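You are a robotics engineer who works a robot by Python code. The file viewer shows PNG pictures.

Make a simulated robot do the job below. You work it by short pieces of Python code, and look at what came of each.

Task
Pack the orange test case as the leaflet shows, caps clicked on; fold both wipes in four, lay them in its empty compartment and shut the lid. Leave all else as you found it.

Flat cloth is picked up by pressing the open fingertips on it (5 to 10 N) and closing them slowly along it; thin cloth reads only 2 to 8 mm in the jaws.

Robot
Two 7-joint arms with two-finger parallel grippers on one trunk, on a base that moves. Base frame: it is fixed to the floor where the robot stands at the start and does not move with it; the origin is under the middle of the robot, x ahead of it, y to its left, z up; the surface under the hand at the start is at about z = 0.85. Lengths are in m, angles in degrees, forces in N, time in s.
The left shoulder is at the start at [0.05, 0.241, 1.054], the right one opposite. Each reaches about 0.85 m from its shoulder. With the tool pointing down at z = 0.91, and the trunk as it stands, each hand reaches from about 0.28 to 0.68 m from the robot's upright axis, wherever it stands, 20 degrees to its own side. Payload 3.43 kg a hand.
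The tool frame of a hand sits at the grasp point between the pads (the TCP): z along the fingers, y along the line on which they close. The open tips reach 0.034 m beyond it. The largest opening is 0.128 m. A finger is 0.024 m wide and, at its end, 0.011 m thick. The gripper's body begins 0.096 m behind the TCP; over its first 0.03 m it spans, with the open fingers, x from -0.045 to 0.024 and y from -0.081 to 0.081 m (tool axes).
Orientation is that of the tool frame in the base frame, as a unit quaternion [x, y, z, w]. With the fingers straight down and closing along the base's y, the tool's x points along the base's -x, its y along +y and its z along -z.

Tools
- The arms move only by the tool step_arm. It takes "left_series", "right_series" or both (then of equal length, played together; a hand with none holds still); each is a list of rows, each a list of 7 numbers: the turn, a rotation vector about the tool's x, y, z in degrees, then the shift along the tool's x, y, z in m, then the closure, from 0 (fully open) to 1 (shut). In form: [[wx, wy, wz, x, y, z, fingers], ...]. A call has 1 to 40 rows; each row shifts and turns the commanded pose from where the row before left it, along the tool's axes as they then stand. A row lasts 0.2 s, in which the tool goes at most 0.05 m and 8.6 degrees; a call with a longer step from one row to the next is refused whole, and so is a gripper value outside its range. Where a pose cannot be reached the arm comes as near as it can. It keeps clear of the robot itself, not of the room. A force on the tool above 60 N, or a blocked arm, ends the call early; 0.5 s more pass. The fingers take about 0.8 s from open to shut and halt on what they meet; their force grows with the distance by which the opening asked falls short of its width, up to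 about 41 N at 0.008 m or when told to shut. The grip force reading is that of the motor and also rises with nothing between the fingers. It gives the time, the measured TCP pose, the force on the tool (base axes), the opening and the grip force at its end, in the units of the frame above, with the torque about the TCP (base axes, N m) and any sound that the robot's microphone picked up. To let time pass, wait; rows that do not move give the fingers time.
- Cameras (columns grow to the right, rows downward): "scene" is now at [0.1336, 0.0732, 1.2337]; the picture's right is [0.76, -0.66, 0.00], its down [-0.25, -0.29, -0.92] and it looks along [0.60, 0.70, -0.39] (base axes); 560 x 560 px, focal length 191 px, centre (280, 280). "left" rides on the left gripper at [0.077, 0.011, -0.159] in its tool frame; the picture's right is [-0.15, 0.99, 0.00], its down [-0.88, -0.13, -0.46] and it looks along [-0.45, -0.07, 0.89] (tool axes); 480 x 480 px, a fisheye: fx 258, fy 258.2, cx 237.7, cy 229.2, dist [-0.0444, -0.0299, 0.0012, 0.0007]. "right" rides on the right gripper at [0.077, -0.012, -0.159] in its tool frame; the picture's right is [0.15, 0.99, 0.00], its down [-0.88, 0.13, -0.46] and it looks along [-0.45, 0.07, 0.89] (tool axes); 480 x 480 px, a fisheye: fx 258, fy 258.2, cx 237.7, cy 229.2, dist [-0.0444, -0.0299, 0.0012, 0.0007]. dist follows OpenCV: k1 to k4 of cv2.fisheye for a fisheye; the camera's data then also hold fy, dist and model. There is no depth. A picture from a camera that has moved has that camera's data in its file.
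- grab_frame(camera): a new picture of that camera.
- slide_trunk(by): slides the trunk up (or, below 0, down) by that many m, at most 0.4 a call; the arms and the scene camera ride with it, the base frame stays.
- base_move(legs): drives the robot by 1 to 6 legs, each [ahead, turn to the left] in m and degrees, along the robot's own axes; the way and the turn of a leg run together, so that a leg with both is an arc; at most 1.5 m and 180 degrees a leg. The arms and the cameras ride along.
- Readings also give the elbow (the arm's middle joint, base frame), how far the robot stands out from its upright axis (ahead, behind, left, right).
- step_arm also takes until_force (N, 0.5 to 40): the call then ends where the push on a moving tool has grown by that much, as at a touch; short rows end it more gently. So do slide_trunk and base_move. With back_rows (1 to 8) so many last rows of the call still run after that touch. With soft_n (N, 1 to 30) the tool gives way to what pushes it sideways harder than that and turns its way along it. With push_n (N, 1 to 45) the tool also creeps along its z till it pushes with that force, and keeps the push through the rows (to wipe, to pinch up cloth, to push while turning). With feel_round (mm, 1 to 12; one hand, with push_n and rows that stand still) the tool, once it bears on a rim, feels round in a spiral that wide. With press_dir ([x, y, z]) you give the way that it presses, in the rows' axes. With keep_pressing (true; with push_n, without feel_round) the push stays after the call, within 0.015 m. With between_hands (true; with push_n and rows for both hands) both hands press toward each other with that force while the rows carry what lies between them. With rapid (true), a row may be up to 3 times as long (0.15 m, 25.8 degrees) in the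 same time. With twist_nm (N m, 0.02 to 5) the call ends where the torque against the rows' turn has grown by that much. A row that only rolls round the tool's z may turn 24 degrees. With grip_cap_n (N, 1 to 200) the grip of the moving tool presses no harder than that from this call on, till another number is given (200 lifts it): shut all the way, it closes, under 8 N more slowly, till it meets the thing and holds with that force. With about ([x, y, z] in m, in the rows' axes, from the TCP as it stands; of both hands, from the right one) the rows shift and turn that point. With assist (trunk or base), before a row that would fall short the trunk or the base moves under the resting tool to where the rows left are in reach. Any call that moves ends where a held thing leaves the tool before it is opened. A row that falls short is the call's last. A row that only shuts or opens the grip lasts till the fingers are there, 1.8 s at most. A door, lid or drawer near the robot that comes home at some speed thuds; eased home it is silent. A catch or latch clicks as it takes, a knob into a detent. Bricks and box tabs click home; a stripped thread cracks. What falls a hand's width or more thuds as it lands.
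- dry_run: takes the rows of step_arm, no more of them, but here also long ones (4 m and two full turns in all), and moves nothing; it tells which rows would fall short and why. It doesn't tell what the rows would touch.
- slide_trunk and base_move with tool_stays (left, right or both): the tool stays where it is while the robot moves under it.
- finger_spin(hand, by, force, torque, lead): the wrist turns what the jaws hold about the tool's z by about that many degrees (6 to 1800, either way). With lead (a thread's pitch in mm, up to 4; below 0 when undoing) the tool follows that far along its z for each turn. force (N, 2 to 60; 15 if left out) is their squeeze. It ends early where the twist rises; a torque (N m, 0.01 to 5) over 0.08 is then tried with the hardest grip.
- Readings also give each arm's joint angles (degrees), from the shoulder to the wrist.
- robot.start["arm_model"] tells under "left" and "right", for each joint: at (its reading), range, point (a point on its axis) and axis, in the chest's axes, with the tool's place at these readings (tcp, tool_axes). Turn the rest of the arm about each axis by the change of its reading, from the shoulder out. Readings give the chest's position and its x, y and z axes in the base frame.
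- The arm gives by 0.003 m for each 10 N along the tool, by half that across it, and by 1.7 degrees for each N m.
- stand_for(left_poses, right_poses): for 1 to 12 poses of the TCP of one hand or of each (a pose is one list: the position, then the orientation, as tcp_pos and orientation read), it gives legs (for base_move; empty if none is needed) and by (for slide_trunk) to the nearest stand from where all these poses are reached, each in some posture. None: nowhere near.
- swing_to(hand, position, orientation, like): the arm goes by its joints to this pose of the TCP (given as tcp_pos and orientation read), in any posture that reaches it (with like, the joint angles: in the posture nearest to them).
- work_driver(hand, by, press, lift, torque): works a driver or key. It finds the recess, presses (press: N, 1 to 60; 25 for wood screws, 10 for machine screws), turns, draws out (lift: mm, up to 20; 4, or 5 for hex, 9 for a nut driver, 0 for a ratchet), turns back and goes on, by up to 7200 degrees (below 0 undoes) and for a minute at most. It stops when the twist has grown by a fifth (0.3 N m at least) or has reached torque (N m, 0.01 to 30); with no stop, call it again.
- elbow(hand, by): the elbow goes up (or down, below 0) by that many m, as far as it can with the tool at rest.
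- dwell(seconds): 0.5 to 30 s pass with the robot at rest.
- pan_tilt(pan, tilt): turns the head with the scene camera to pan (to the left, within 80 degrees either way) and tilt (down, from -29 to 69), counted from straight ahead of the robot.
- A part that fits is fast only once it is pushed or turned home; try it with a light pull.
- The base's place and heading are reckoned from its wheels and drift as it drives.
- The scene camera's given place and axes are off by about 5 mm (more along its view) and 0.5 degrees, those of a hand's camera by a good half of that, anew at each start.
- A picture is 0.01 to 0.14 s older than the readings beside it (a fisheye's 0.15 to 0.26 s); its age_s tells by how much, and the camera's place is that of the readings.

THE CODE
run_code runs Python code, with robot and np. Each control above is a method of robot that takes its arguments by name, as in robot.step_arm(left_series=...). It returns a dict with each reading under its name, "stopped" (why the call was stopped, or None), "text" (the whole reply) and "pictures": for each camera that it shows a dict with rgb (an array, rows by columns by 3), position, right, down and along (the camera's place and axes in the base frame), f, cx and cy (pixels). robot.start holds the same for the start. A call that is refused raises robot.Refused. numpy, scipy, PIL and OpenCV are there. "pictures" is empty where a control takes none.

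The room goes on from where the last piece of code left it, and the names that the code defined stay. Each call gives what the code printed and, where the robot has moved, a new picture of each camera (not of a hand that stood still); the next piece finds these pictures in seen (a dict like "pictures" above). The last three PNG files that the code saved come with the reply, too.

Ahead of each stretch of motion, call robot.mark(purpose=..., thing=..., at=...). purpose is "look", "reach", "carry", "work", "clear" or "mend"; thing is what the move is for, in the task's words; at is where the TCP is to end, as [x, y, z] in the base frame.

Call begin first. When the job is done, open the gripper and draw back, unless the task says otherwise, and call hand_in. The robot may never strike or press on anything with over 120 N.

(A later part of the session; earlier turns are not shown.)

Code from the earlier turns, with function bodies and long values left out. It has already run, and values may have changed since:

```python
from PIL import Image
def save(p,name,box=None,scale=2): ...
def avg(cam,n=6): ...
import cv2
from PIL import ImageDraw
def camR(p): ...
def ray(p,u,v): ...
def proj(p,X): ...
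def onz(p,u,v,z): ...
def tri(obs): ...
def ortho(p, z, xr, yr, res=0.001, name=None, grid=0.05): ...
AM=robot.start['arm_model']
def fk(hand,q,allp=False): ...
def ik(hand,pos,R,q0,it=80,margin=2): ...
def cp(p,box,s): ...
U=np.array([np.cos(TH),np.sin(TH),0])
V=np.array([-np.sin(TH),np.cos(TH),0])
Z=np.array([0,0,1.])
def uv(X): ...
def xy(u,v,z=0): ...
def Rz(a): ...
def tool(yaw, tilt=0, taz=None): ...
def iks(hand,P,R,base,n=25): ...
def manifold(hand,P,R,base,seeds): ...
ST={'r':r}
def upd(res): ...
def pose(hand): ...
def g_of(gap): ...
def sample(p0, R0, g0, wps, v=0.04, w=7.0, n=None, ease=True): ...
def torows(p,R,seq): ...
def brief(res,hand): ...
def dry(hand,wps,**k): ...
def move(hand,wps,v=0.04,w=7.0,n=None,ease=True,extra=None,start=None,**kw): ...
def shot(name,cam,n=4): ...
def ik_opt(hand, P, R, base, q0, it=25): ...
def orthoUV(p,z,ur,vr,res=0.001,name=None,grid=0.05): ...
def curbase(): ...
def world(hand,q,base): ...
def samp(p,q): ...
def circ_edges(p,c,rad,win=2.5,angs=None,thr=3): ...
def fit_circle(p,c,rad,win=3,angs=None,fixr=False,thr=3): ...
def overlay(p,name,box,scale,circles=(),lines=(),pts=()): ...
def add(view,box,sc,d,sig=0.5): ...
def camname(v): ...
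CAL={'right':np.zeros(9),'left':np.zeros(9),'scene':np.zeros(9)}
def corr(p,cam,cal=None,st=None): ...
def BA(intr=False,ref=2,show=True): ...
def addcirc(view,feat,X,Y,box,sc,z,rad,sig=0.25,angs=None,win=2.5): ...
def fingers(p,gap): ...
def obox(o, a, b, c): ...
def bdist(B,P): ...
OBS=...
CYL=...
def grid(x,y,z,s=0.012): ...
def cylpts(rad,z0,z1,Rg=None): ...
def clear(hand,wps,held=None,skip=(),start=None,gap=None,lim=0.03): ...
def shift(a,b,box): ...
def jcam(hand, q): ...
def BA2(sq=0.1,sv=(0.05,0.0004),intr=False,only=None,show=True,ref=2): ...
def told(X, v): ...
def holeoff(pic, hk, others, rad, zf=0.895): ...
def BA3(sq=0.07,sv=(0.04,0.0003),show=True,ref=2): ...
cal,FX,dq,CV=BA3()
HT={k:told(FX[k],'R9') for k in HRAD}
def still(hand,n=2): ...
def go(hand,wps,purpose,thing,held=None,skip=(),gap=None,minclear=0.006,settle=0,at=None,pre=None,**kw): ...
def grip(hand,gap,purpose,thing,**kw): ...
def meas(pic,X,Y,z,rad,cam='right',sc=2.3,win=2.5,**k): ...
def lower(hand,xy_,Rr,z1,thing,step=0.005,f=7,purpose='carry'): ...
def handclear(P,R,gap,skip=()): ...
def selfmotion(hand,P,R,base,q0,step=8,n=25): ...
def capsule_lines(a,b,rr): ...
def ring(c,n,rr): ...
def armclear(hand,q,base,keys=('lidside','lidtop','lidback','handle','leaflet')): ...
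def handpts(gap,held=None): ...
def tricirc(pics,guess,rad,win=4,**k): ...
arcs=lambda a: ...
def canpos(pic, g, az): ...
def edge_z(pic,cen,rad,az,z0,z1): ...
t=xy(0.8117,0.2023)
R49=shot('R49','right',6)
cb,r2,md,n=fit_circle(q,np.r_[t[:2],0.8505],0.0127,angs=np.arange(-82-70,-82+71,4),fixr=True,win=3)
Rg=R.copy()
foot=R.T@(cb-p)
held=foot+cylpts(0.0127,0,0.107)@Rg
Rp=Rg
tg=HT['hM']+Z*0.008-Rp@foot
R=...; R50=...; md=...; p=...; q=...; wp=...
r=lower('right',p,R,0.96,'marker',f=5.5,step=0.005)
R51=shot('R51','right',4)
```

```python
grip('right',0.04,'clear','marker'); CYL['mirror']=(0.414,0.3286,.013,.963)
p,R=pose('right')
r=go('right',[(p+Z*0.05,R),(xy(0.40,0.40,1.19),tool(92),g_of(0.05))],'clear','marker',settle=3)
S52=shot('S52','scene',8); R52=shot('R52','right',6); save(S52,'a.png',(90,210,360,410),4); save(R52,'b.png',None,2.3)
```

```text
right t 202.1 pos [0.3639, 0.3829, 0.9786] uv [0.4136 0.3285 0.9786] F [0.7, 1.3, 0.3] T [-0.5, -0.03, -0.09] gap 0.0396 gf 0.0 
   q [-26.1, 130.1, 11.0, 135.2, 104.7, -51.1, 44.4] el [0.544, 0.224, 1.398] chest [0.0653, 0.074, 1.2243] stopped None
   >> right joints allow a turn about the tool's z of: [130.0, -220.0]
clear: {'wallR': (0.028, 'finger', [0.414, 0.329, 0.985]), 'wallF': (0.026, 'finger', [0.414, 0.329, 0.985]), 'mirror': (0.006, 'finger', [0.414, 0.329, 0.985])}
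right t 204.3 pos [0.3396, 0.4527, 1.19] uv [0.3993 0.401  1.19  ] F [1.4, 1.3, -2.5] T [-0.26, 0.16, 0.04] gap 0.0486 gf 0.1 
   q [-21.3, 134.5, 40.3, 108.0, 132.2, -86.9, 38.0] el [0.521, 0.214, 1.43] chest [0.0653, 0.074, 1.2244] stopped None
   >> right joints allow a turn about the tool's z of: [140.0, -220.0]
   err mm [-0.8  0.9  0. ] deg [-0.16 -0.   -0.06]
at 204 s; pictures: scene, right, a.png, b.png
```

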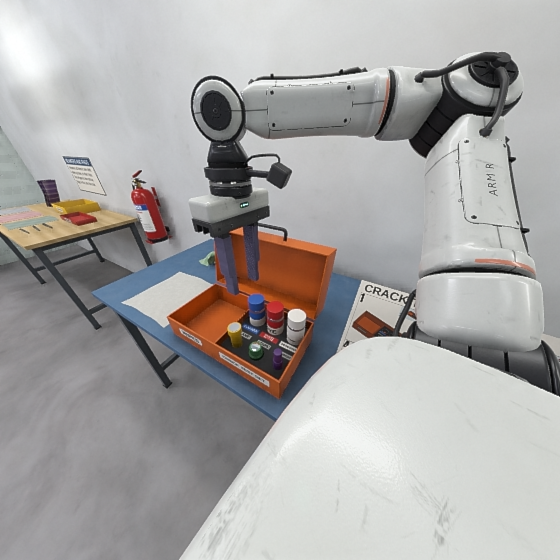

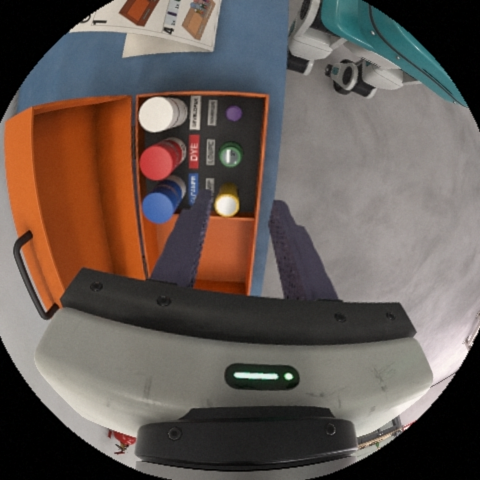

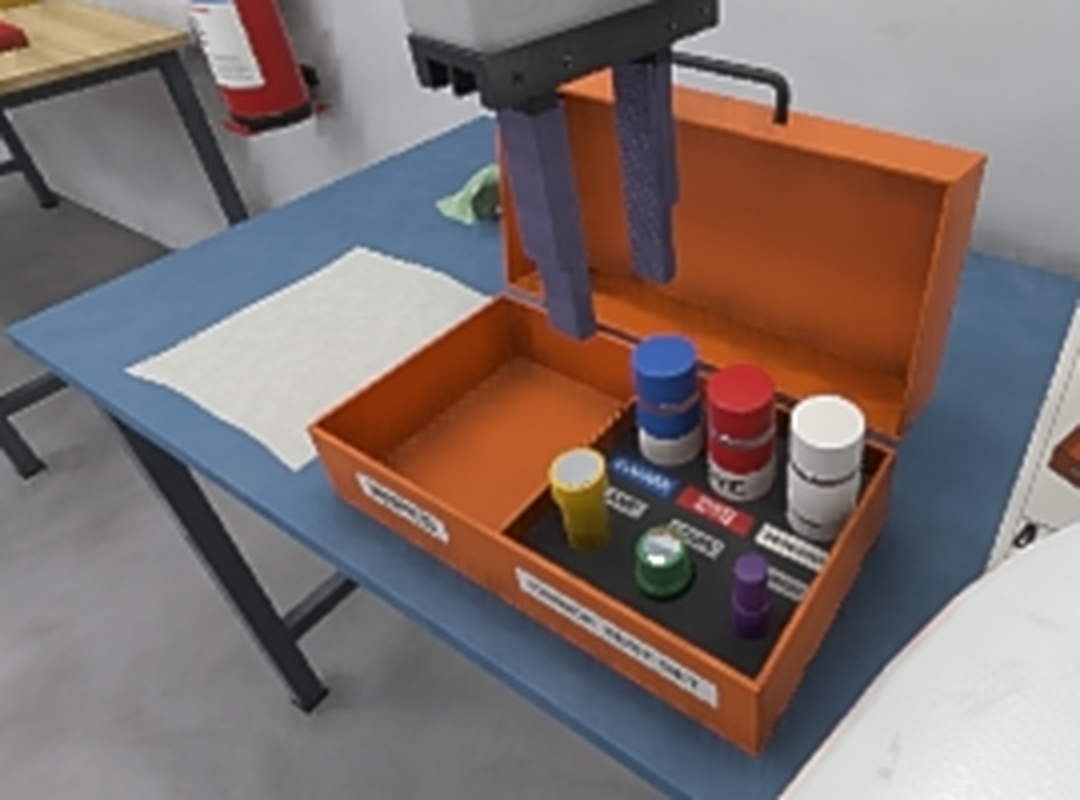

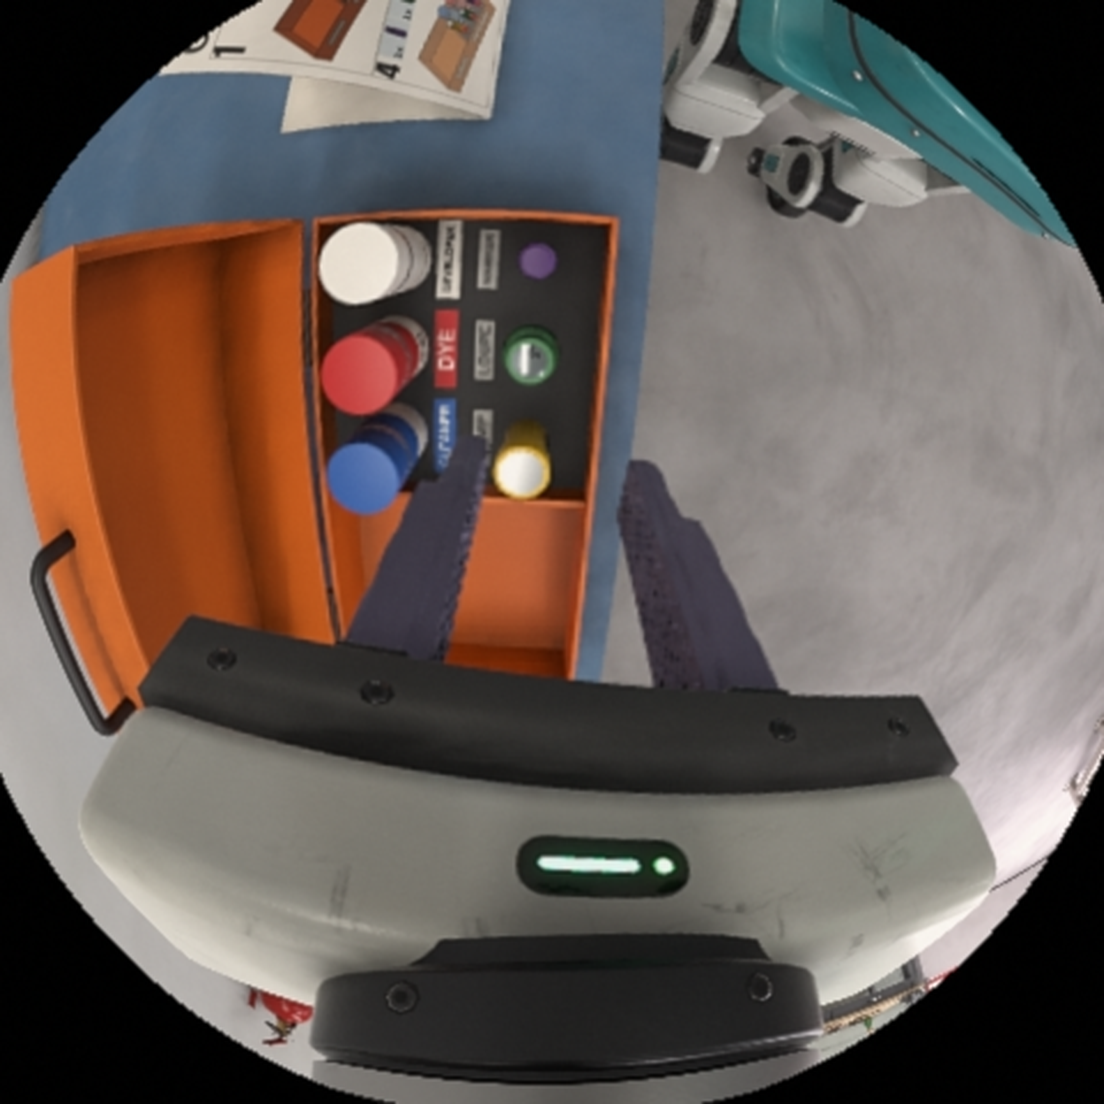

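```python
print(ST['r']['robot x, y, heading'],uv(np.r_[ST['r']['robot x, y, heading'][:2],0]))
robot.mark(purpose='reach',thing='white wipe',at=xy(0.42,0.61,1.19).tolist())
r=upd(robot.base_move(legs=[[0,11.5],[0.785,0],[0.105,-92.5]])); print(r['text'])
r=upd(robot.pan_tilt(pan=-4,tilt=48))
print(uv(np.r_[r['robot x, y, heading'][:2],0]))
S53=shot('S53','scene',8); R53=shot('R53','right',4); L53=shot('L53','left',4); save(S53,'a.png',None,2)
```

```text
[0.0691, 0.0743, 89.0] [0.07876808 0.06396006 0.        ]
clock: 213.3
left_tcp_pos: [0.1312, 1.3422, 1.3734]
left_orientation: [-0.096, 0.995, 0.0, 0.001]
left_ft_force: [1.1, 0.2, -2.2]
left_torque: [0.03, 0.1, -0.03]
left_finger_gap: 0.1282
left_grip_force: 0.1
left_joint angles: [20.1, 142.9, 13.7, 93.1, -31.2, 115.2, -165.8]
left_elbow: [-0.133, 1.346, 1.466]
right_tcp_pos: [0.3917, 0.7425, 1.1895]
right_orientation: [-0.116, 0.993, 0.0, -0.001]
right_ft_force: [1.9, -0.8, 0.2]
right_torque: [0.1, 0.42, 0.07]
right_finger_gap: 0.0486
right_grip_force: 0.0
right_joint angles: [-21.1, 134.3, 40.0, 108.3, 132.1, -86.7, 38.5]
right_elbow: [0.195, 0.516, 1.43]
trunk travel left (down, up): [-0.396, 0.005]
robot x, y, heading: [-0.0339, 0.9308, 10.8]
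stands out: [0.43, 0.28, 0.49, 0.53]
chest position: [-0.0348, 0.9335, 1.2244]
chest axes: [[0.9816, 0.1911, 0.0001], [-0.1911, 0.9816, -0.0002], [-0.0001, 0.0002, 1.0]]
head pan, tilt: [-51.9, 35.0]
[0.09607126 0.92644557 0.        ]
at 215 s; pictures: scene, right, left, a.png
```

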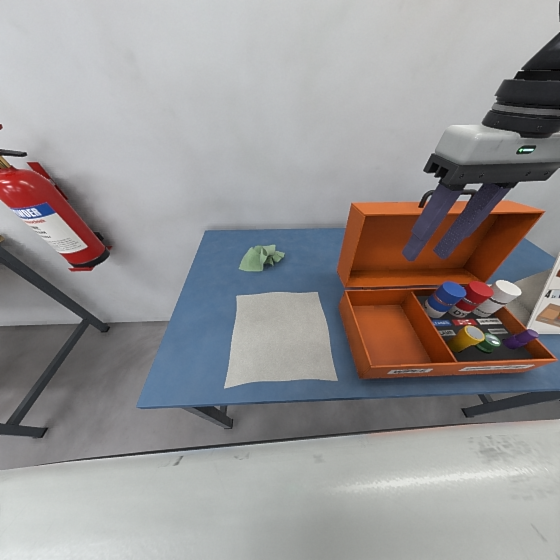

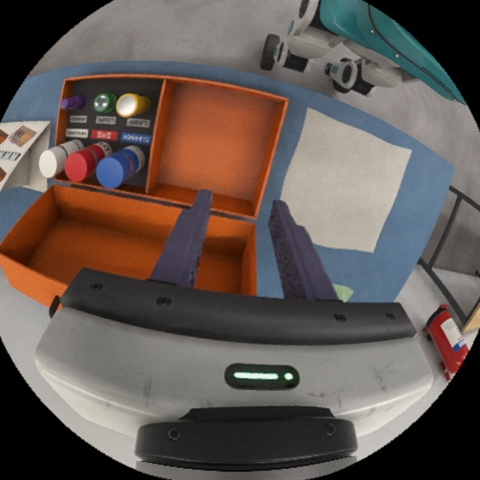

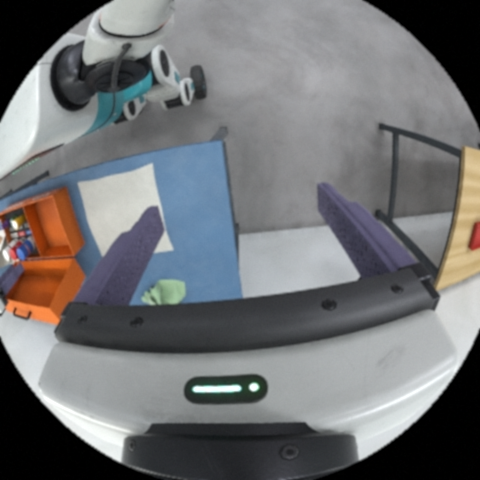

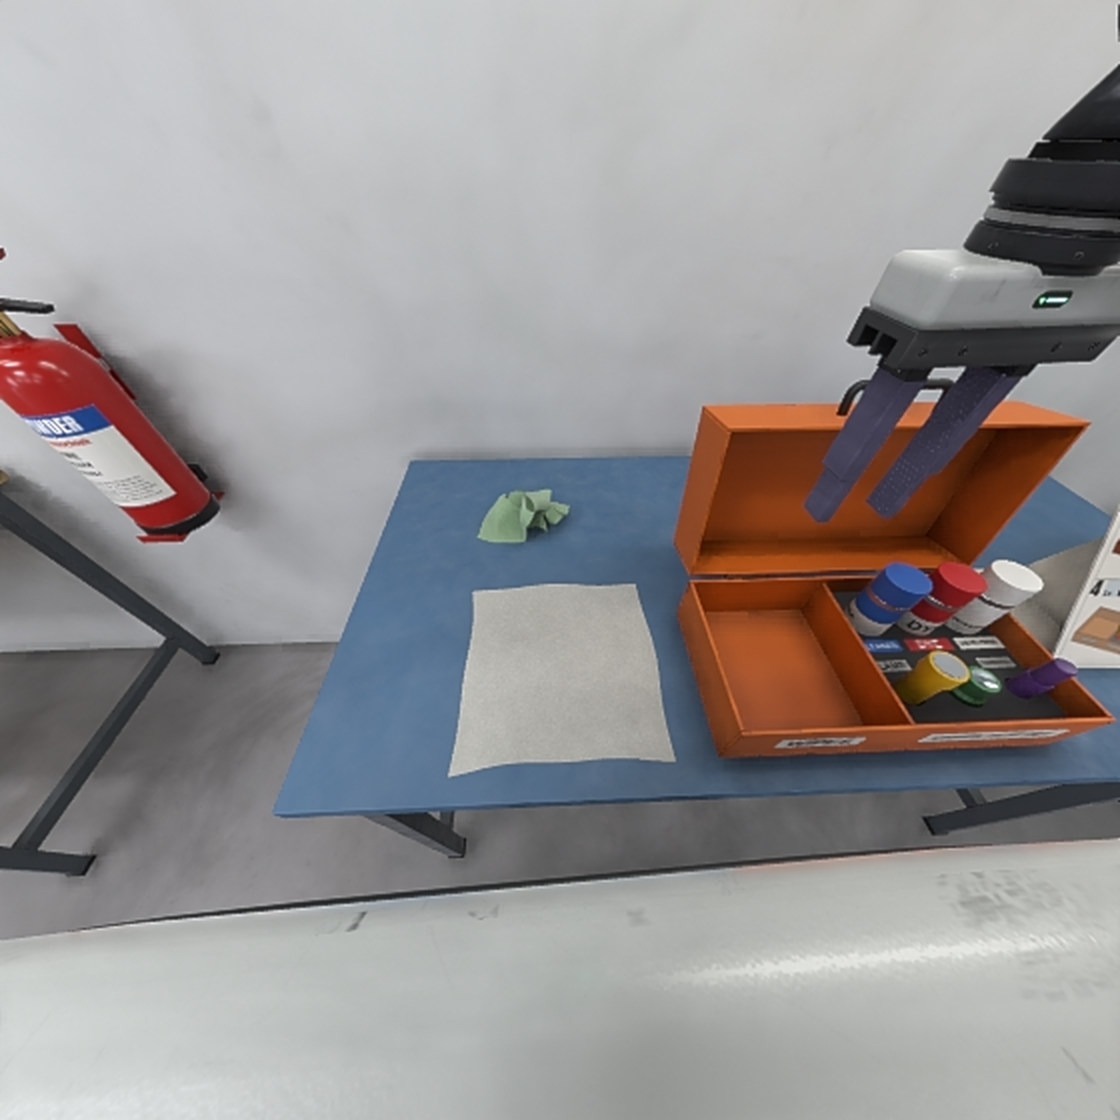

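```python
save(S53,'a.png',(330,190,560,390),5); save(R53,'b.png',(30,60,330,260),4); save(S53,'c.png',(225,232,300,282),14)
```

```text
at 215 s; pictures: a.png, b.png, c.png
```

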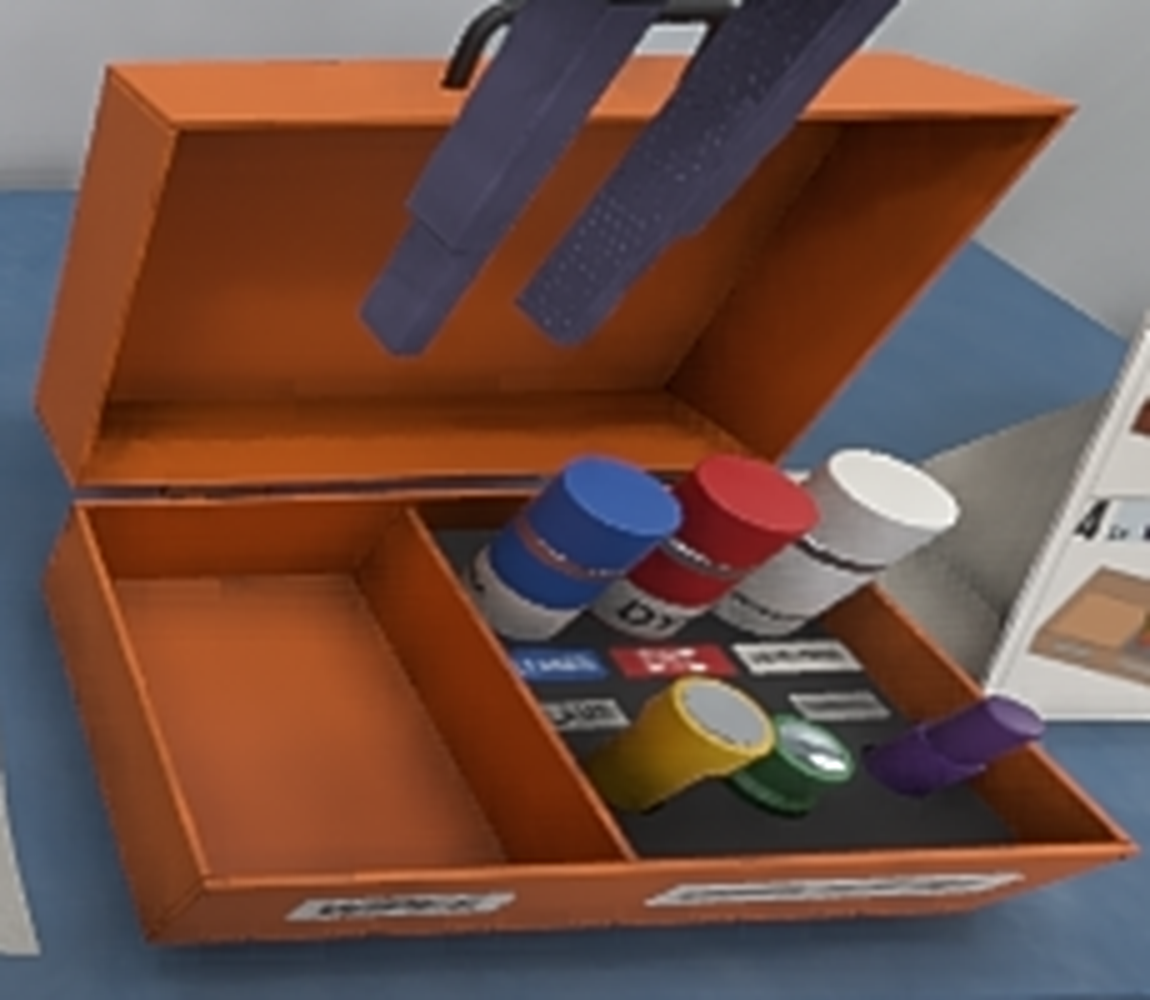

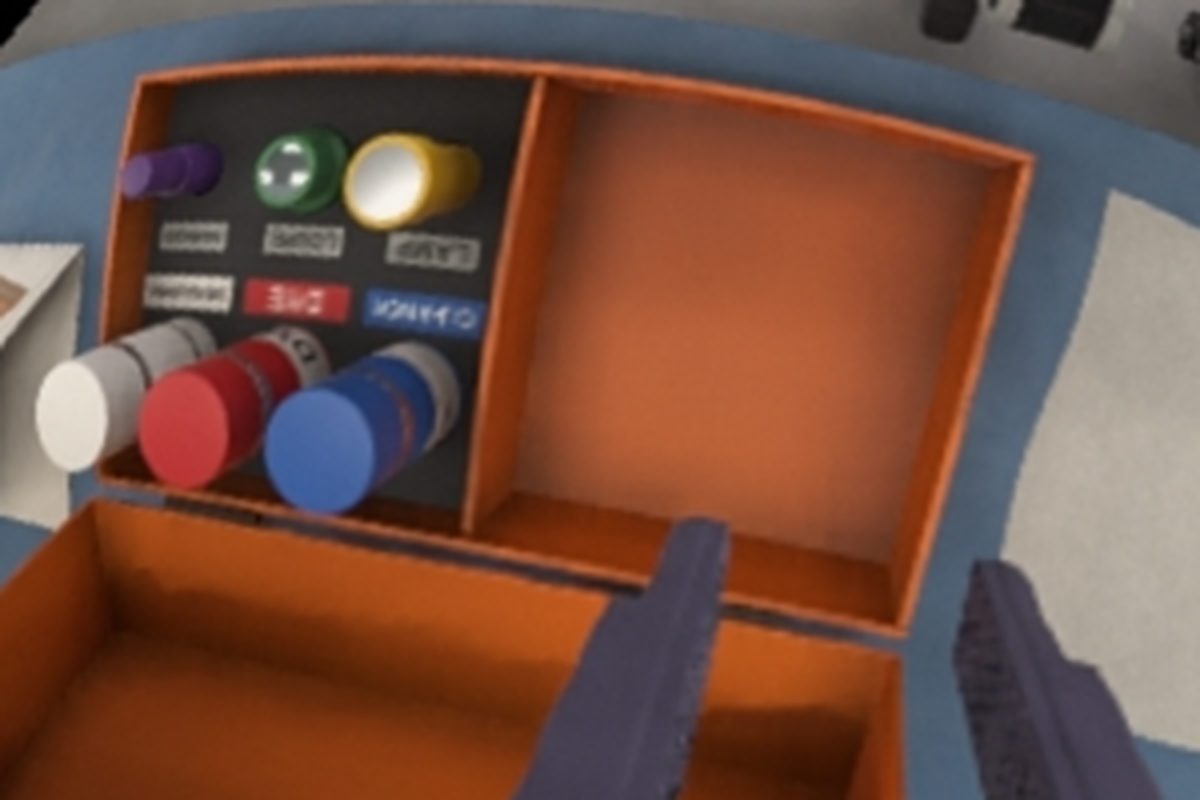

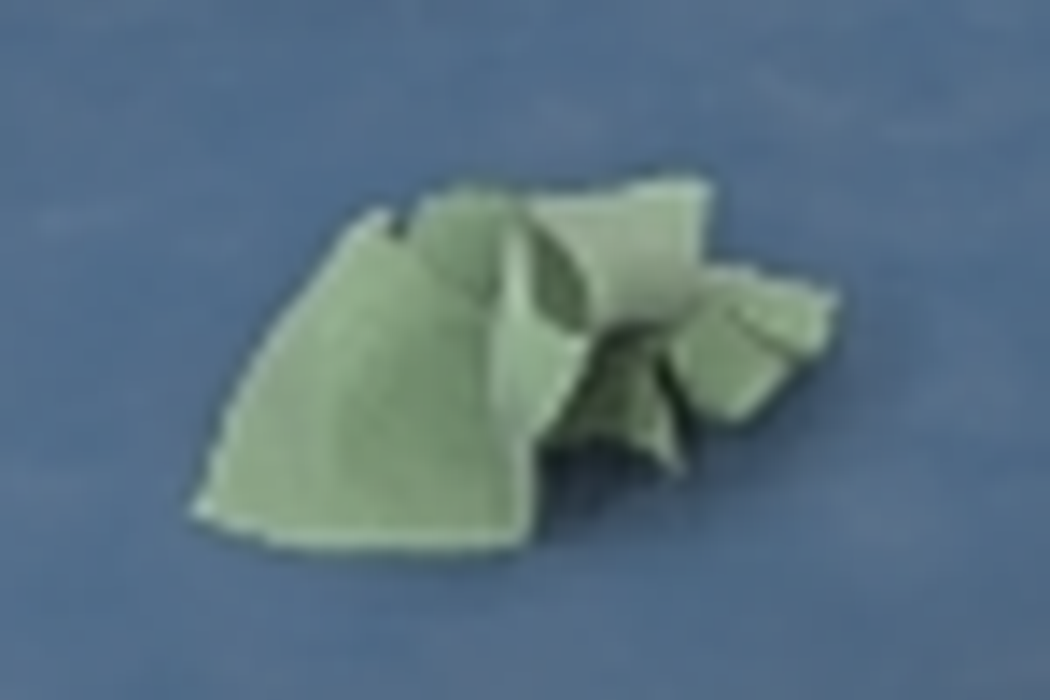

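```python
import time
print(FX)
print(CAL)
print(OBS)
S54=shot('S54','scene',6)
```

```text
{'botFR': array([0.31538346, 0.34073339, 0.84945899]), 'capR': array([0.71315356, 0.38877942, 0.8824312 ]), 'hB': array([0.45271355, 0.53849491, 0.89860553]), 'hLa': array([0.34641907, 0.52567041, 0.89862766]), 'hLo': array([0.3553334 , 0.45406731, 0.89856303]), 'hM': array([0.3643099 , 0.38250085, 0.89852334]), 'hR': array([0.46165585, 0.46689557, 0.89856429]), 'hW': array([0.47055911, 0.39529361, 0.89851214]), 'handleL': array([0.57907591, 0.64877516, 1.14991905]), 'handleR': array([0.59174243, 0.52747959, 1.15146516]), 'lampTop': array([0.99246341, 0.01776707, 0.95941978]), 'leafBL': array([0.42615217, 0.26107934, 0.854036  ]), 'leafBR': array([ 0.46222878, -0.15785544,  0.85381378]), 'leafBaseBL': array([0.61796633, 0.27792197, 0.85115754]), 'leafBaseBR': array([ 0.65519719, -0.1393648 ,  0.85208444]), 'leafTL': array([0.57574359, 0.2742731 , 1.11304612]), 'lidBTR': array([0.65924304, 0.38206474, 1.13909671]), 'lidTL': array([0.52371086, 0.79672597, 1.15213643]), 'lidTR': array([0.57342672, 0.37306151, 1.15173125]), 'loupeTop': array([0.91078569, 0.45765976, 0.92531959]), 'mirrorTop': array([0.77442268, 0.31323908, 0.95381318]), 'nozB': array([0.82540176, 0.0837664 , 0.98665219]), 'nozR': array([0.82638685, 0.38947175, 0.98950611]), 'nozW': array([0.70713382, 0.14835071, 0.98748487]), 'rimBL': array([0.47865719, 0.79360138, 0.93279313]), 'rimBR': array([0.53183711, 0.36702505, 0.9328876 ]), 'rimFL': array([0.26410707, 0.76542442, 0.93283738]), 'rimFR': array([0.31589913, 0.33957794, 0.93288724]), 'tabFR': array([ 0.34222424, -0.1937522 ,  0.84544406])}
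{'right': array([-3.95065928e-03,  2.38809675e-03, -4.57603445e-03, -3.38115176e-03,
       -2.31824100e-03, -2.21022978e-03, -4.35695302e-08,  6.76562855e-07,
        5.24602102e-08]), 'left': array([-9.98278775e-04,  1.60048387e-03, -9.50027671e-04,  8.26447332e-04,
       -8.88134055e-05,  2.22395251e-03,  1.31550942e-08, -1.26261918e-07,
        4.51260186e-07]), 'scene': array([ 7.80130651e-03,  2.84735928e-03, -8.98972380e-04, -5.84901833e-03,
        1.54295418e-03, -1.36857450e-02,  2.59621535e-09, -4.99999175e-01,
       -5.00000568e-01])}
{'lidside': (array([0.59835339, 0.37894347, 1.03580698]), array([[ 0.18067442,  0.02247647,  0.9832861 ],
       [ 0.97576456,  0.12138819, -0.18206712],
       [-0.12345155,  0.9923506 ,  0.        ]]), array([0.10983578, 0.045     , 0.002     ])), 'lidtop': (array([0.59141793, 0.59373027, 1.14184041]), array([[ 0.18067442,  0.02247647,  0.9832861 ],
       [ 0.97576456,  0.12138819, -0.18206712],
       [-0.12345155,  0.9923506 ,  0.        ]]), array([0.002, 0.045, 0.216])), 'lidback': (array([0.61389264, 0.59652619, 1.02797809]), array([[ 0.18067442,  0.02247647,  0.9832861 ],
       [ 0.97576456,  0.12138819, -0.18206712],
       [-0.12345155,  0.9923506 ,  0.        ]]), array([0.10983578, 0.002     , 0.216     ])), 'lidlow': (array([0.55245159, 0.58888273, 0.92977355]), array([[ 0.18067442,  0.02247647,  0.9832861 ],
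       [ 0.97576456,  0.12138819, -0.18206712],
       [-0.12345155,  0.9923506 ,  0.        ]]), array([0.002, 0.045, 0.216])), 'handle': (array([0.59161316, 0.59274685, 1.16420097]), array([[ 0.18067442,  0.02247647,  0.9832861 ],
       [ 0.97576456,  0.12138819, -0.18206712],
       [-0.12345155,  0.9923506 ,  0.        ]]), array([0.02 , 0.006, 0.07 ])), 'leaflet': (array([0.52078868, 0.05945674, 0.9825    ]), array([[ 0.09213755, -0.99574629,  0.        ],
       [ 0.50150873,  0.04640518,  0.86390714],
       [-0.86023233, -0.07959828,  0.50365112]]), array([0.21123683, 0.1510579 , 0.002     ])), 'rib1': (array([0.57362211, 0.19371802, 0.91      ]), array([[ 0.99026807,  0.1391731 ,  0.        ],
       [-0.1391731 ,  0.99026807,  0.        ],
       [ 0.        ,  0.        ,  1.        ]]), array([0.045, 0.002, 0.06 ])), 'wallR': (array([0.42413427, 0.35575351, 0.891     ]), array([[ 0.9923506 ,  0.12345155, -0.        ],
       [-0.12345155,  0.9923506 ,  0.        ],
       [ 0.        ,  0.        ,  1.        ]]), array([0.1095, 0.002 , 0.041 ])), 'wallF': (array([0.29109968, 0.55434932, 0.891     ]), array([[ 0.9923506 ,  0.12345155, -0.        ],
       [-0.12345155,  0.9923506 ,  0.        ],
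       [ 0.        ,  0.        ,  1.        ]]), array([0.002 , 0.2155, 0.041 ])), 'wallB': (array([0.50445506, 0.5808914 , 0.891     ]), array([[ 0.9923506 ,  0.12345155, -0.        ],
       [-0.12345155,  0.9923506 ,  0.        ],
       [ 0.        ,  0.        ,  1.        ]]), array([0.002 , 0.2155, 0.041 ])), 'div': (array([0.39746874, 0.57010124, 0.8875    ]), array([[ 0.9923506 ,  0.12345155, -0.        ],
       [-0.12345155,  0.9923506 ,  0.        ],
       [ 0.        ,  0.        ,  1.        ]]), array([0.1095, 0.002 , 0.0375])), 'wall': (array([1.02961101, 0.64961618, 1.5       ]), array([[ 0.99026807,  0.1391731 ,  0.        ],
       [-0.1391731 ,  0.99026807,  0.        ],
       [ 0.        ,  0.        ,  1.        ]]), array([0.05, 1.5 , 1.  ]))}
at 215 s; pictures: none, as the robot has not moved
```

```python
save(S54,'s54.png',None,2)
```

```text
at 215 s; pictures: s54.png
```

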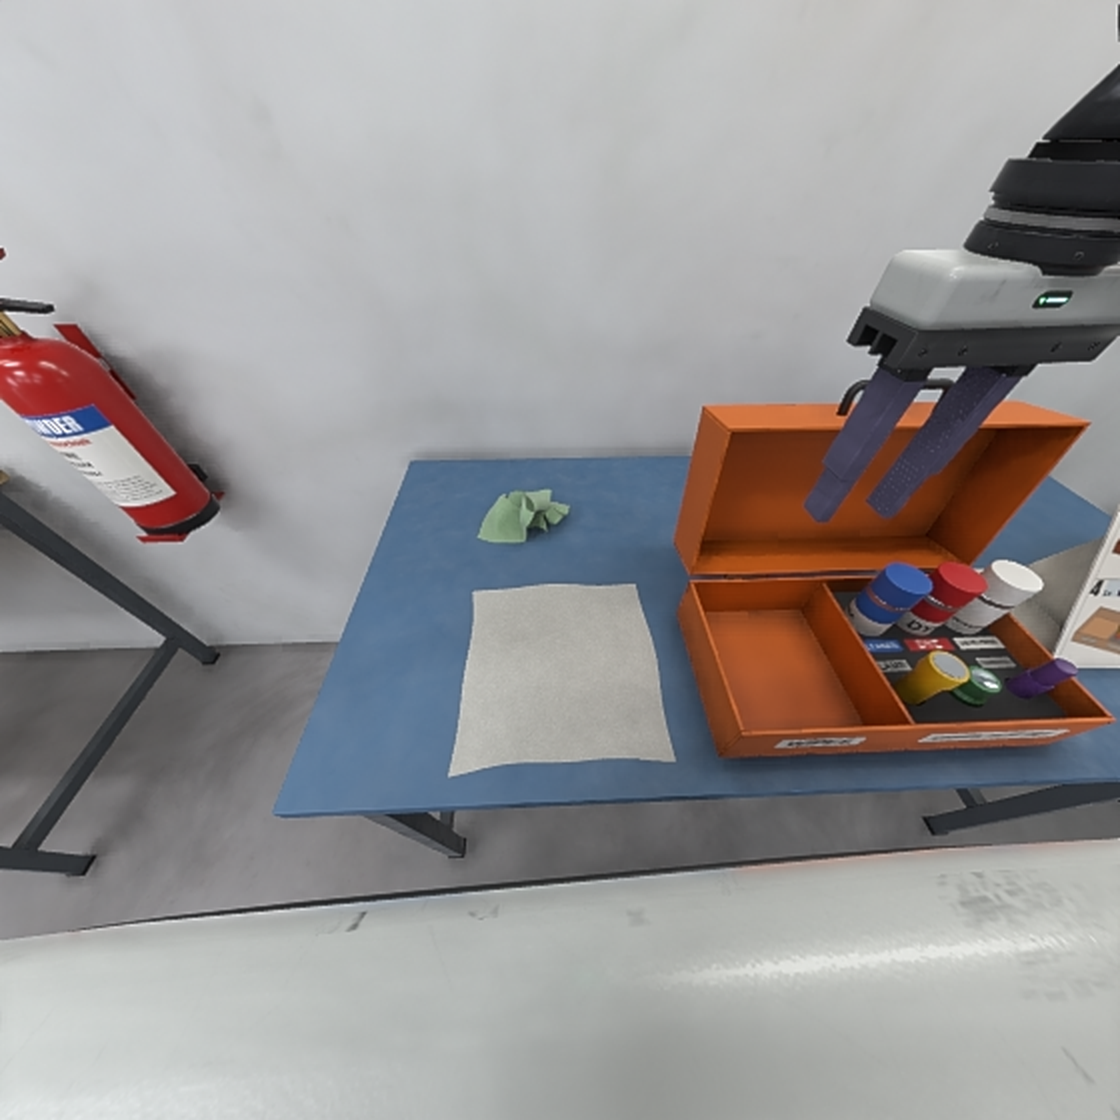

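```python
from scipy.optimize import least_squares
R54=shot('R54','right',6); L54=shot('L54','left',6)
Sc=corr(S54,'scene'); Rc_=corr(R54,'right'); Lc=corr(L54,'left')
a=cp(corr(S53,'scene'),(330,190),5); b=cp(Rc_,(30,60),4)
obsS={'lidTL':a(174,127),'lidTR':a(1077,107),'rimBL':a(75,503),'rimFL':a(205,889),'rimFR':a(1138,849),'handleL':a(455,85)}
obsR={'rimFR':b(138,76),'rimFL':b(1035,156),'rimBL':b(905,636),'rimBR':b(100,479),'leafBL':b(82,244)}
C0=np.array([0.4,0.75,0])
def T_(x,X): return Rz(x[2])@(X-C0)+C0+[x[0],x[1],0]
def resid(x,obs): return np.concatenate([proj(p,T_(x,FX[k]))-[u,v] for o in obs for k,(p,u,v) in o.items()])
for obs in ([obsS],[obsR],[obsS,obsR]):
    r=least_squares(resid,[0,0,0],args=(obs,)); print(r.x.round(4), r.fun.round(1))
save(R54,'r54.png',None,2); save(L54,'l54.png',None,2)
```

```text
[0.0067 0.017  2.1677] [-0.5 -0.8 -0.4  0.6 -0.7  0.4  0.5 -0.3  0.8  0.   0.1 -0.4]
[0.0071 0.0165 2.0283] [-0.1 -0.2 -0.3  0.4  0.6 -0.3 -0.7  0.2  0.2 -0.2]
[0.007  0.0168 2.1018] [-0.4 -0.8 -0.1  0.6 -0.6  0.4  0.5 -0.4  0.9  0.1  0.3 -0.4 -0.1  0.
 -0.2  0.4  0.9 -0.3 -0.5  0.5  0.2  0. ]
at 215 s; pictures: r54.png, l54.png
```

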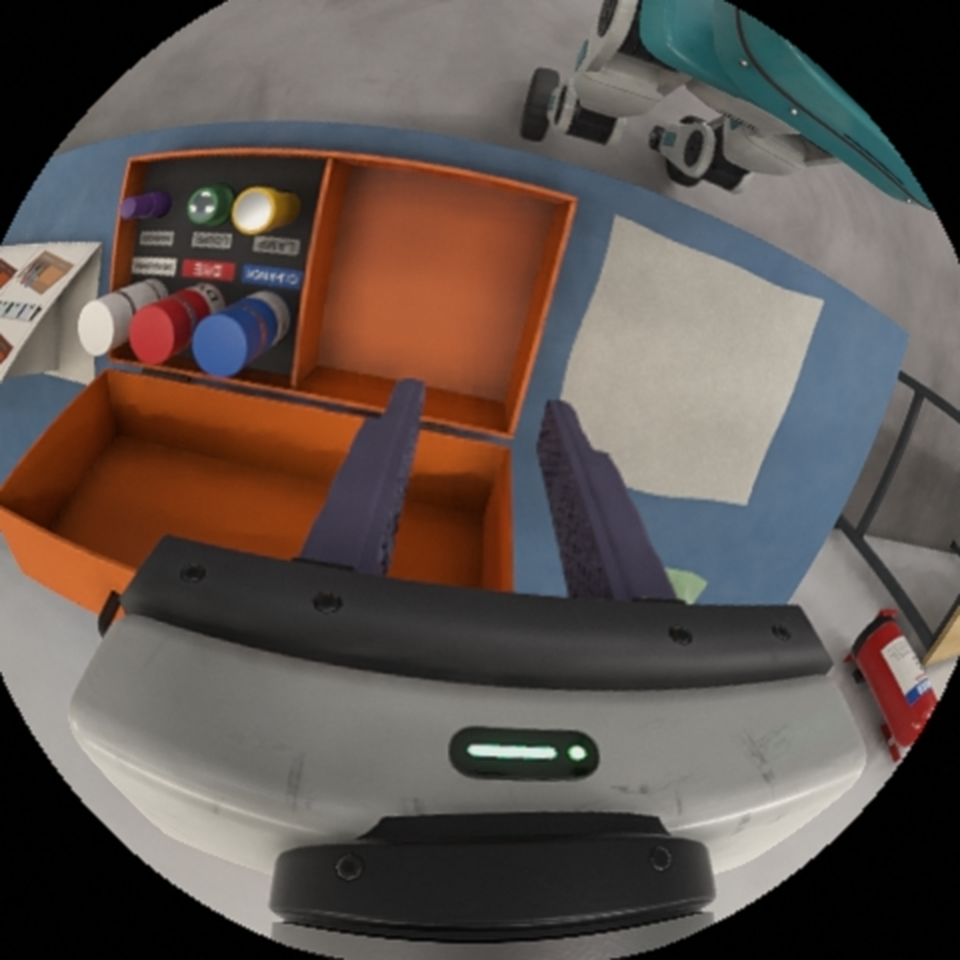

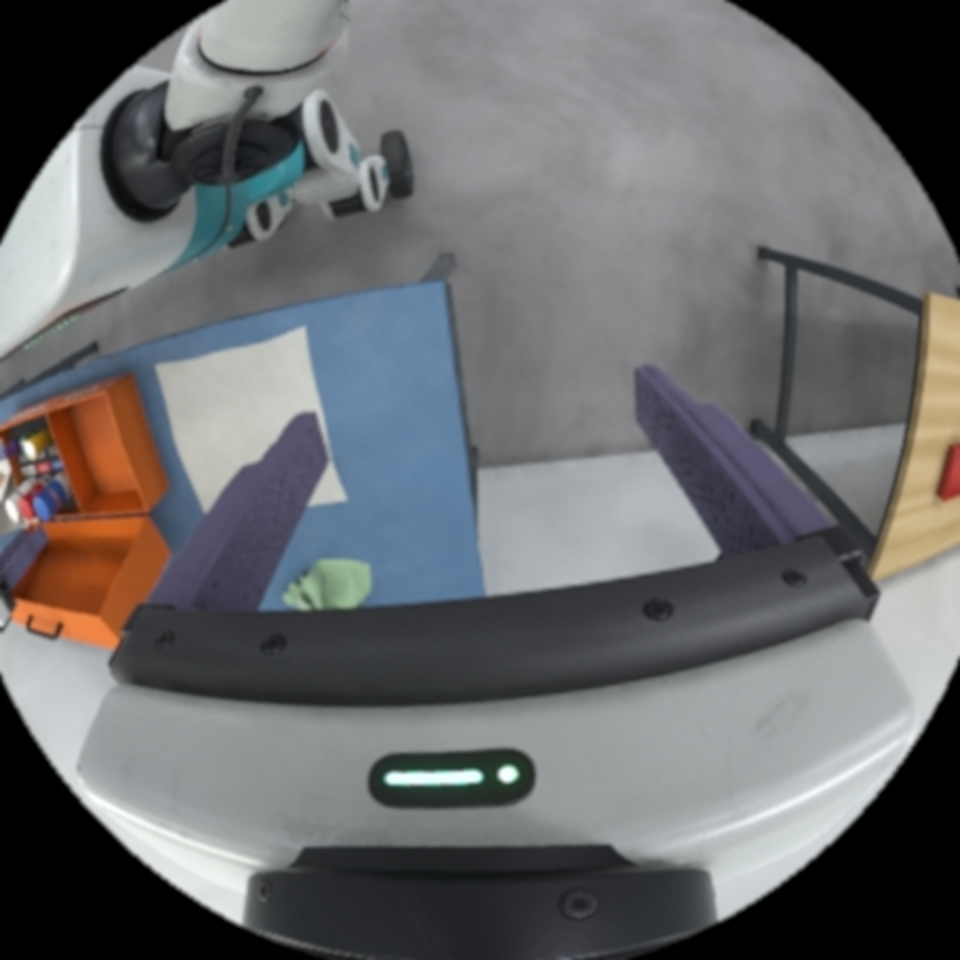

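```python
DR=np.array([0.007,0.0168,2.10])
if 'U_old' not in globals():
    U_old,V_old=U.copy(),V.copy(); OBS_old=dict(OBS); FX_old=dict(FX)
M=Rz(DR[2]); O=T_(DR,np.zeros(3)); U=M@U_old; V=M@V_old; TY=8+DR[2]
def xy(u,v,z=0): return O+u*U+v*V+z*Z
def uv(X): X=np.asarray(X,float); d=X[:2]-O[:2]; return np.array([d@U[:2],d@V[:2]]+list(X[2:]))
OBS={k:(T_(DR,c),A@M.T,h) for k,(c,A,h) in OBS_old.items()}
FX={k:T_(DR,v) for k,v in FX_old.items()}
def orthoUV(p,z,ur,vr,res=0.001,name=None,grid=0.05):
    us=np.arange(ur[1],ur[0],-res); vs=np.arange(vr[1],vr[0],-res)
    Vv,Uu=np.meshgrid(vs,us); W=O+Uu[...,None]*U+Vv[...,None]*V+z*Z
    q=proj(p,W).astype(np.float32)
    I=Image.fromarray(cv2.remap(p['rgb'],q[...,0],q[...,1],cv2.INTER_CUBIC)); d=ImageDraw.Draw(I,'RGBA')
    if grid:
        for g in np.arange(np.ceil(ur[0]/grid)*grid,ur[1],grid):
            y=(ur[1]-g)/res; d.line([(0,y),(I.width,y)],fill=(255,255,0,60)); d.text((2,y),'%.2f'%g,fill=(255,255,0,255))
        for g in np.arange(np.ceil(vr[0]/grid)*grid,vr[1],grid):
            x=(vr[1]-g)/res; d.line([(x,0),(x,I.height)],fill=(255,255,0,60)); d.text((x+2,2),'%.2f'%g,fill=(255,255,0,255))
    if name: I.save(name)
    return I
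# left side of the lid and left wall of the case
c,A,h=OBS['lidside']; OBS['lidsideL']=(c+A[2]*0.432,A,h)
c,A,h=OBS['wallR']; OBS['wallL']=(c+A[1]*0.431,A,h)
for k in ('rimFL','rimBL','rimFR','rimBR','lidTL'): print(k,uv(FX[k]).round(4))
print('robot',uv(ST['r']['chest position']))
orthoUV(Sc,0.852,(0.28,1.05),(0.65,1.32),0.0007,'o1.png')
orthoUV(Rc_,0.852,(0.28,0.75),(0.65,1.15),0.0005,'o2.png')
save(S54,'g.png',(225,230,300,285),13)
```

```text
rimFL [0.3681 0.7212 0.9328]
rimBL [0.5844 0.7193 0.9328]
rimFR [0.3601 0.2923 0.9329]
rimBR [0.5777 0.2894 0.9329]
lidTL [0.6295 0.7161 1.1521]
robot [0.09492901 0.92839354 1.2244    ]
at 215 s; pictures: o1.png, o2.png, g.png
```

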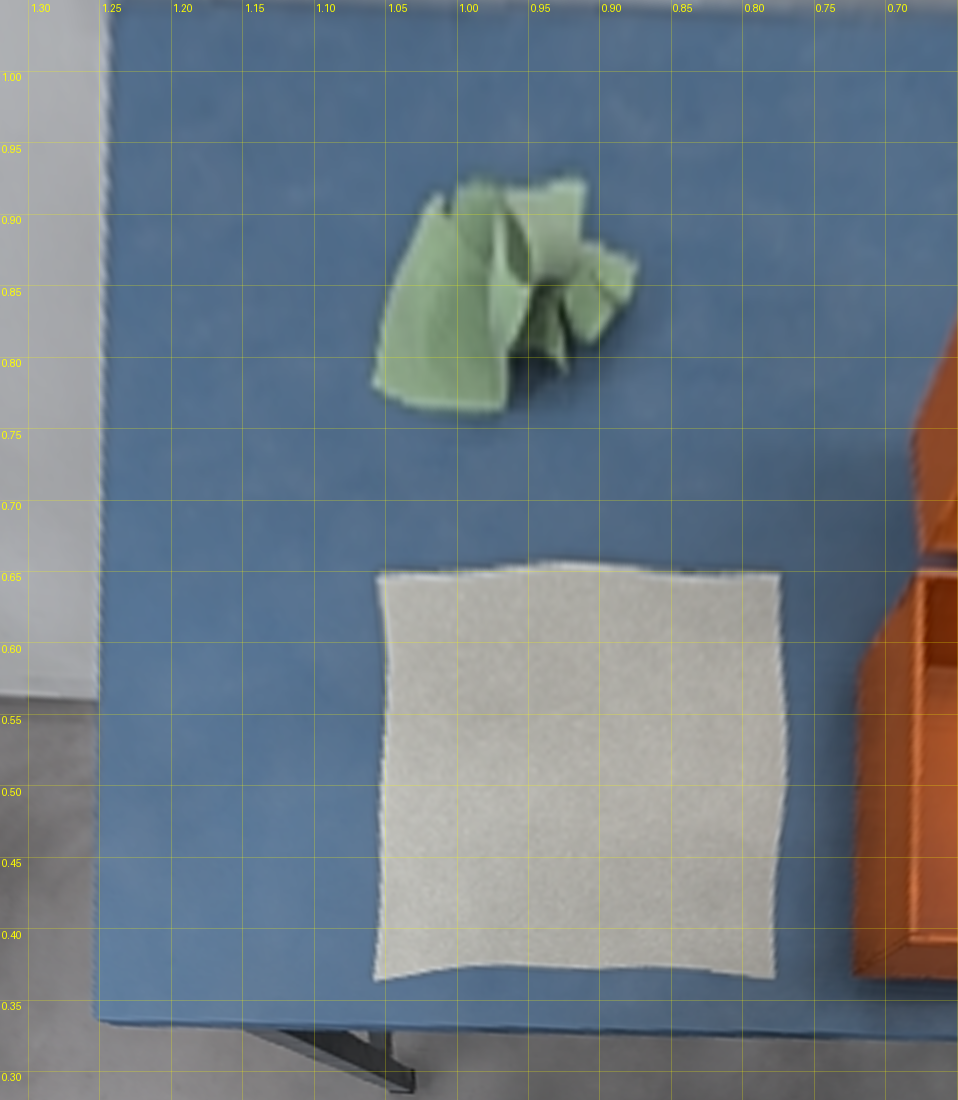

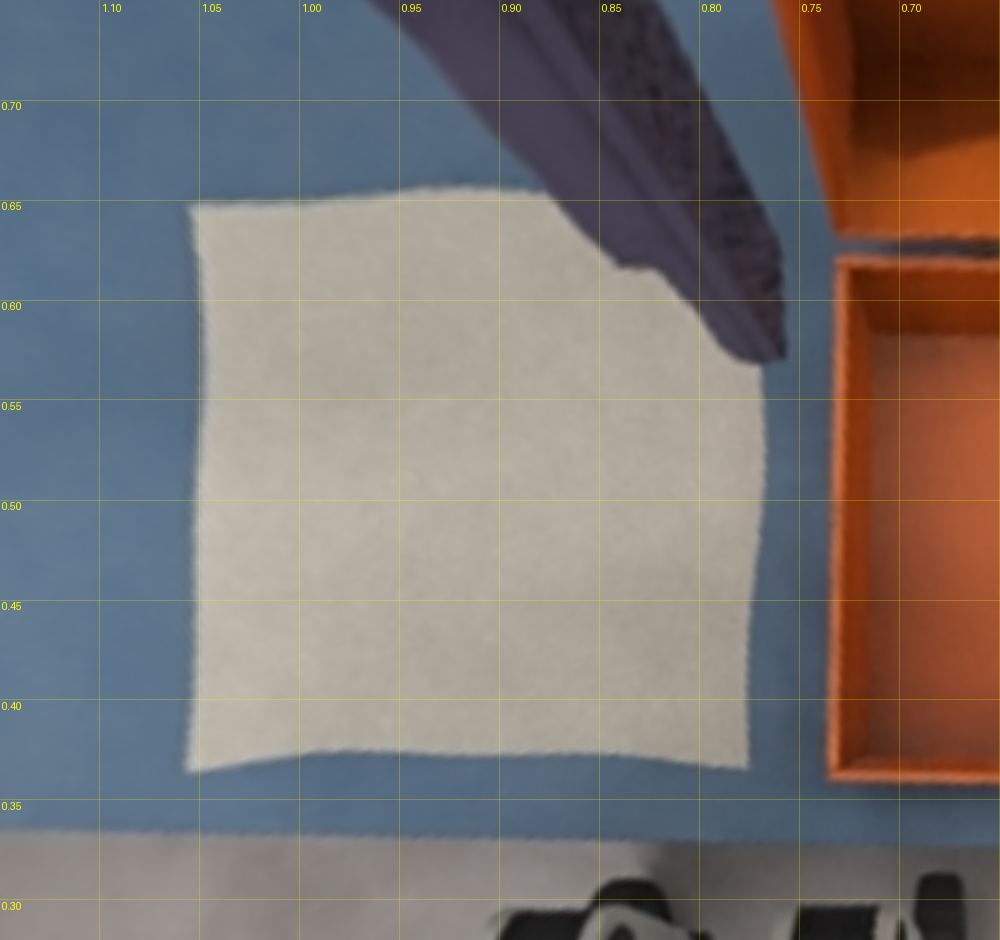

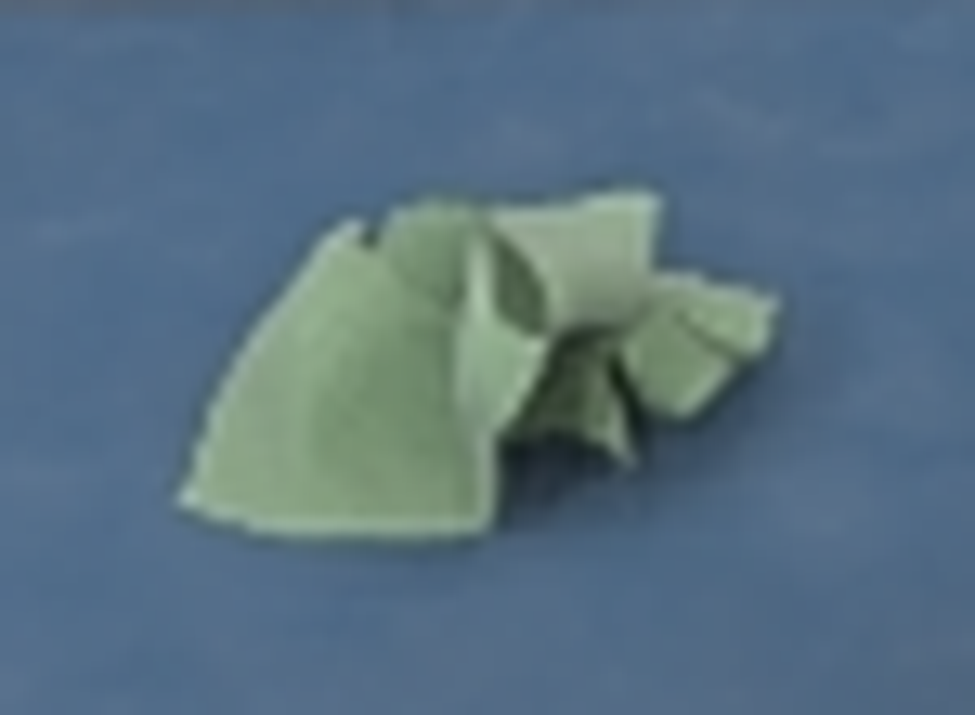

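```python
for h in ('left','right'): print(h,AM[h]['range'])
base=curbase(); print(base)
for h in ('left','right'):
    q=ST['r'][h+'_joint angles']; p,R,pts=world(h,q,base); print(h,[uv(x).round(3).tolist() for x in pts], uv(p).round(3))
rng=np.random.default_rng(0)
def fams(hand,P,R,base,n=30,show=True):
    rg=np.array(AM[hand]['range']); out=[]
    for i in range(n):
        q0=rg[:,0]+rng.random(7)*(rg[:,1]-rg[:,0])
        r=ik_opt(hand,P,R,base,q0)
        if r and not any(np.abs(r[1]-o[1]).max()<25 for o in out): out.append(r)
    out.sort(key=lambda r:-r[0])
    if show:
        for m,q,e in out: print('   m %.0f'%m,q.round(0).tolist(),'el',uv(e).round(2).tolist())
    return out
t0=time.time()
for hand,v in (('right',0.80),('left',1.035)):
    for yaw in (TY-90,TY+90):
        print(hand,yaw); fams(hand,xy(0.39,v,0.886),tool(yaw),base)
print(time.time()-t0)
```

```text
left [[-66.0, 170.0], [-23.0, 147.0], [-147.0, 147.0], [2.0, 144.0], [-164.0, 164.0], [-115.0, 115.0], [-172.0, 172.0]]
right [[-66.0, 170.0], [-23.0, 147.0], [-147.0, 147.0], [2.0, 144.0], [-164.0, 164.0], [-115.0, 115.0], [-172.0, 172.0]]
(-0.0346, 0.9333, np.float64(10.999791250661103), 1.2244)
left [[0.142, 1.106, 1.224], [0.141, 1.17, 1.224], [0.115, 1.226, 1.294], [0.071, 1.352, 1.466], [0.15, 1.344, 1.522], [0.33, 1.302, 1.609], [0.33, 1.302, 1.554]] [0.33  1.302 1.373]
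right [[0.148, 0.752, 1.224], [0.149, 0.688, 1.224], [0.173, 0.622, 1.285], [0.248, 0.477, 1.429], [0.33, 0.53, 1.437], [0.482, 0.665, 1.425], [0.482, 0.665, 1.37]] [0.481 0.665 1.189]
right -79.9
   m 12 [84.0, 40.0, -107.0, 132.0, -108.0, 78.0, 6.0] el [0.4, 0.51, 1.19]
   m 4 [108.0, 28.0, -132.0, 132.0, 79.0, -55.0, -168.0] el [0.42, 0.56, 1.3]
right 100.1
   m 12 [84.0, 40.0, -107.0, 132.0, 72.0, -78.0, 6.0] el [0.4, 0.51, 1.19]
   m 4 [108.0, 28.0, -132.0, 132.0, -101.0, 55.0, -168.0] el [0.42, 0.56, 1.3]
   m 2 [40.0, 36.0, -62.0, 132.0, -124.0, 110.0, 170.0] el [0.32, 0.52, 1.03]
left -79.9
   m 15 [86.0, 33.0, -108.0, 129.0, 74.0, -76.0, 8.0] el [0.41, 1.33, 1.2]
   m 5 [108.0, 21.0, -130.0, 128.0, -98.0, 54.0, -167.0] el [0.42, 1.27, 1.3]
   m 1 [42.0, 30.0, -64.0, 128.0, -125.0, 112.0, 171.0] el [0.33, 1.31, 1.02]
left 100.1
   m 16 [85.0, 33.0, -108.0, 128.0, -106.0, 77.0, 7.0] el [0.41, 1.33, 1.2]
   m 5 [108.0, 21.0, -130.0, 128.0, 82.0, -54.0, -167.0] el [0.42, 1.27, 1.3]
   m 1 [41.0, 30.0, -64.0, 128.0, 54.0, -112.0, 171.0] el [0.33, 1.31, 1.02]
2.265951156616211
at 215 s; pictures: none, as the robot has not moved
```

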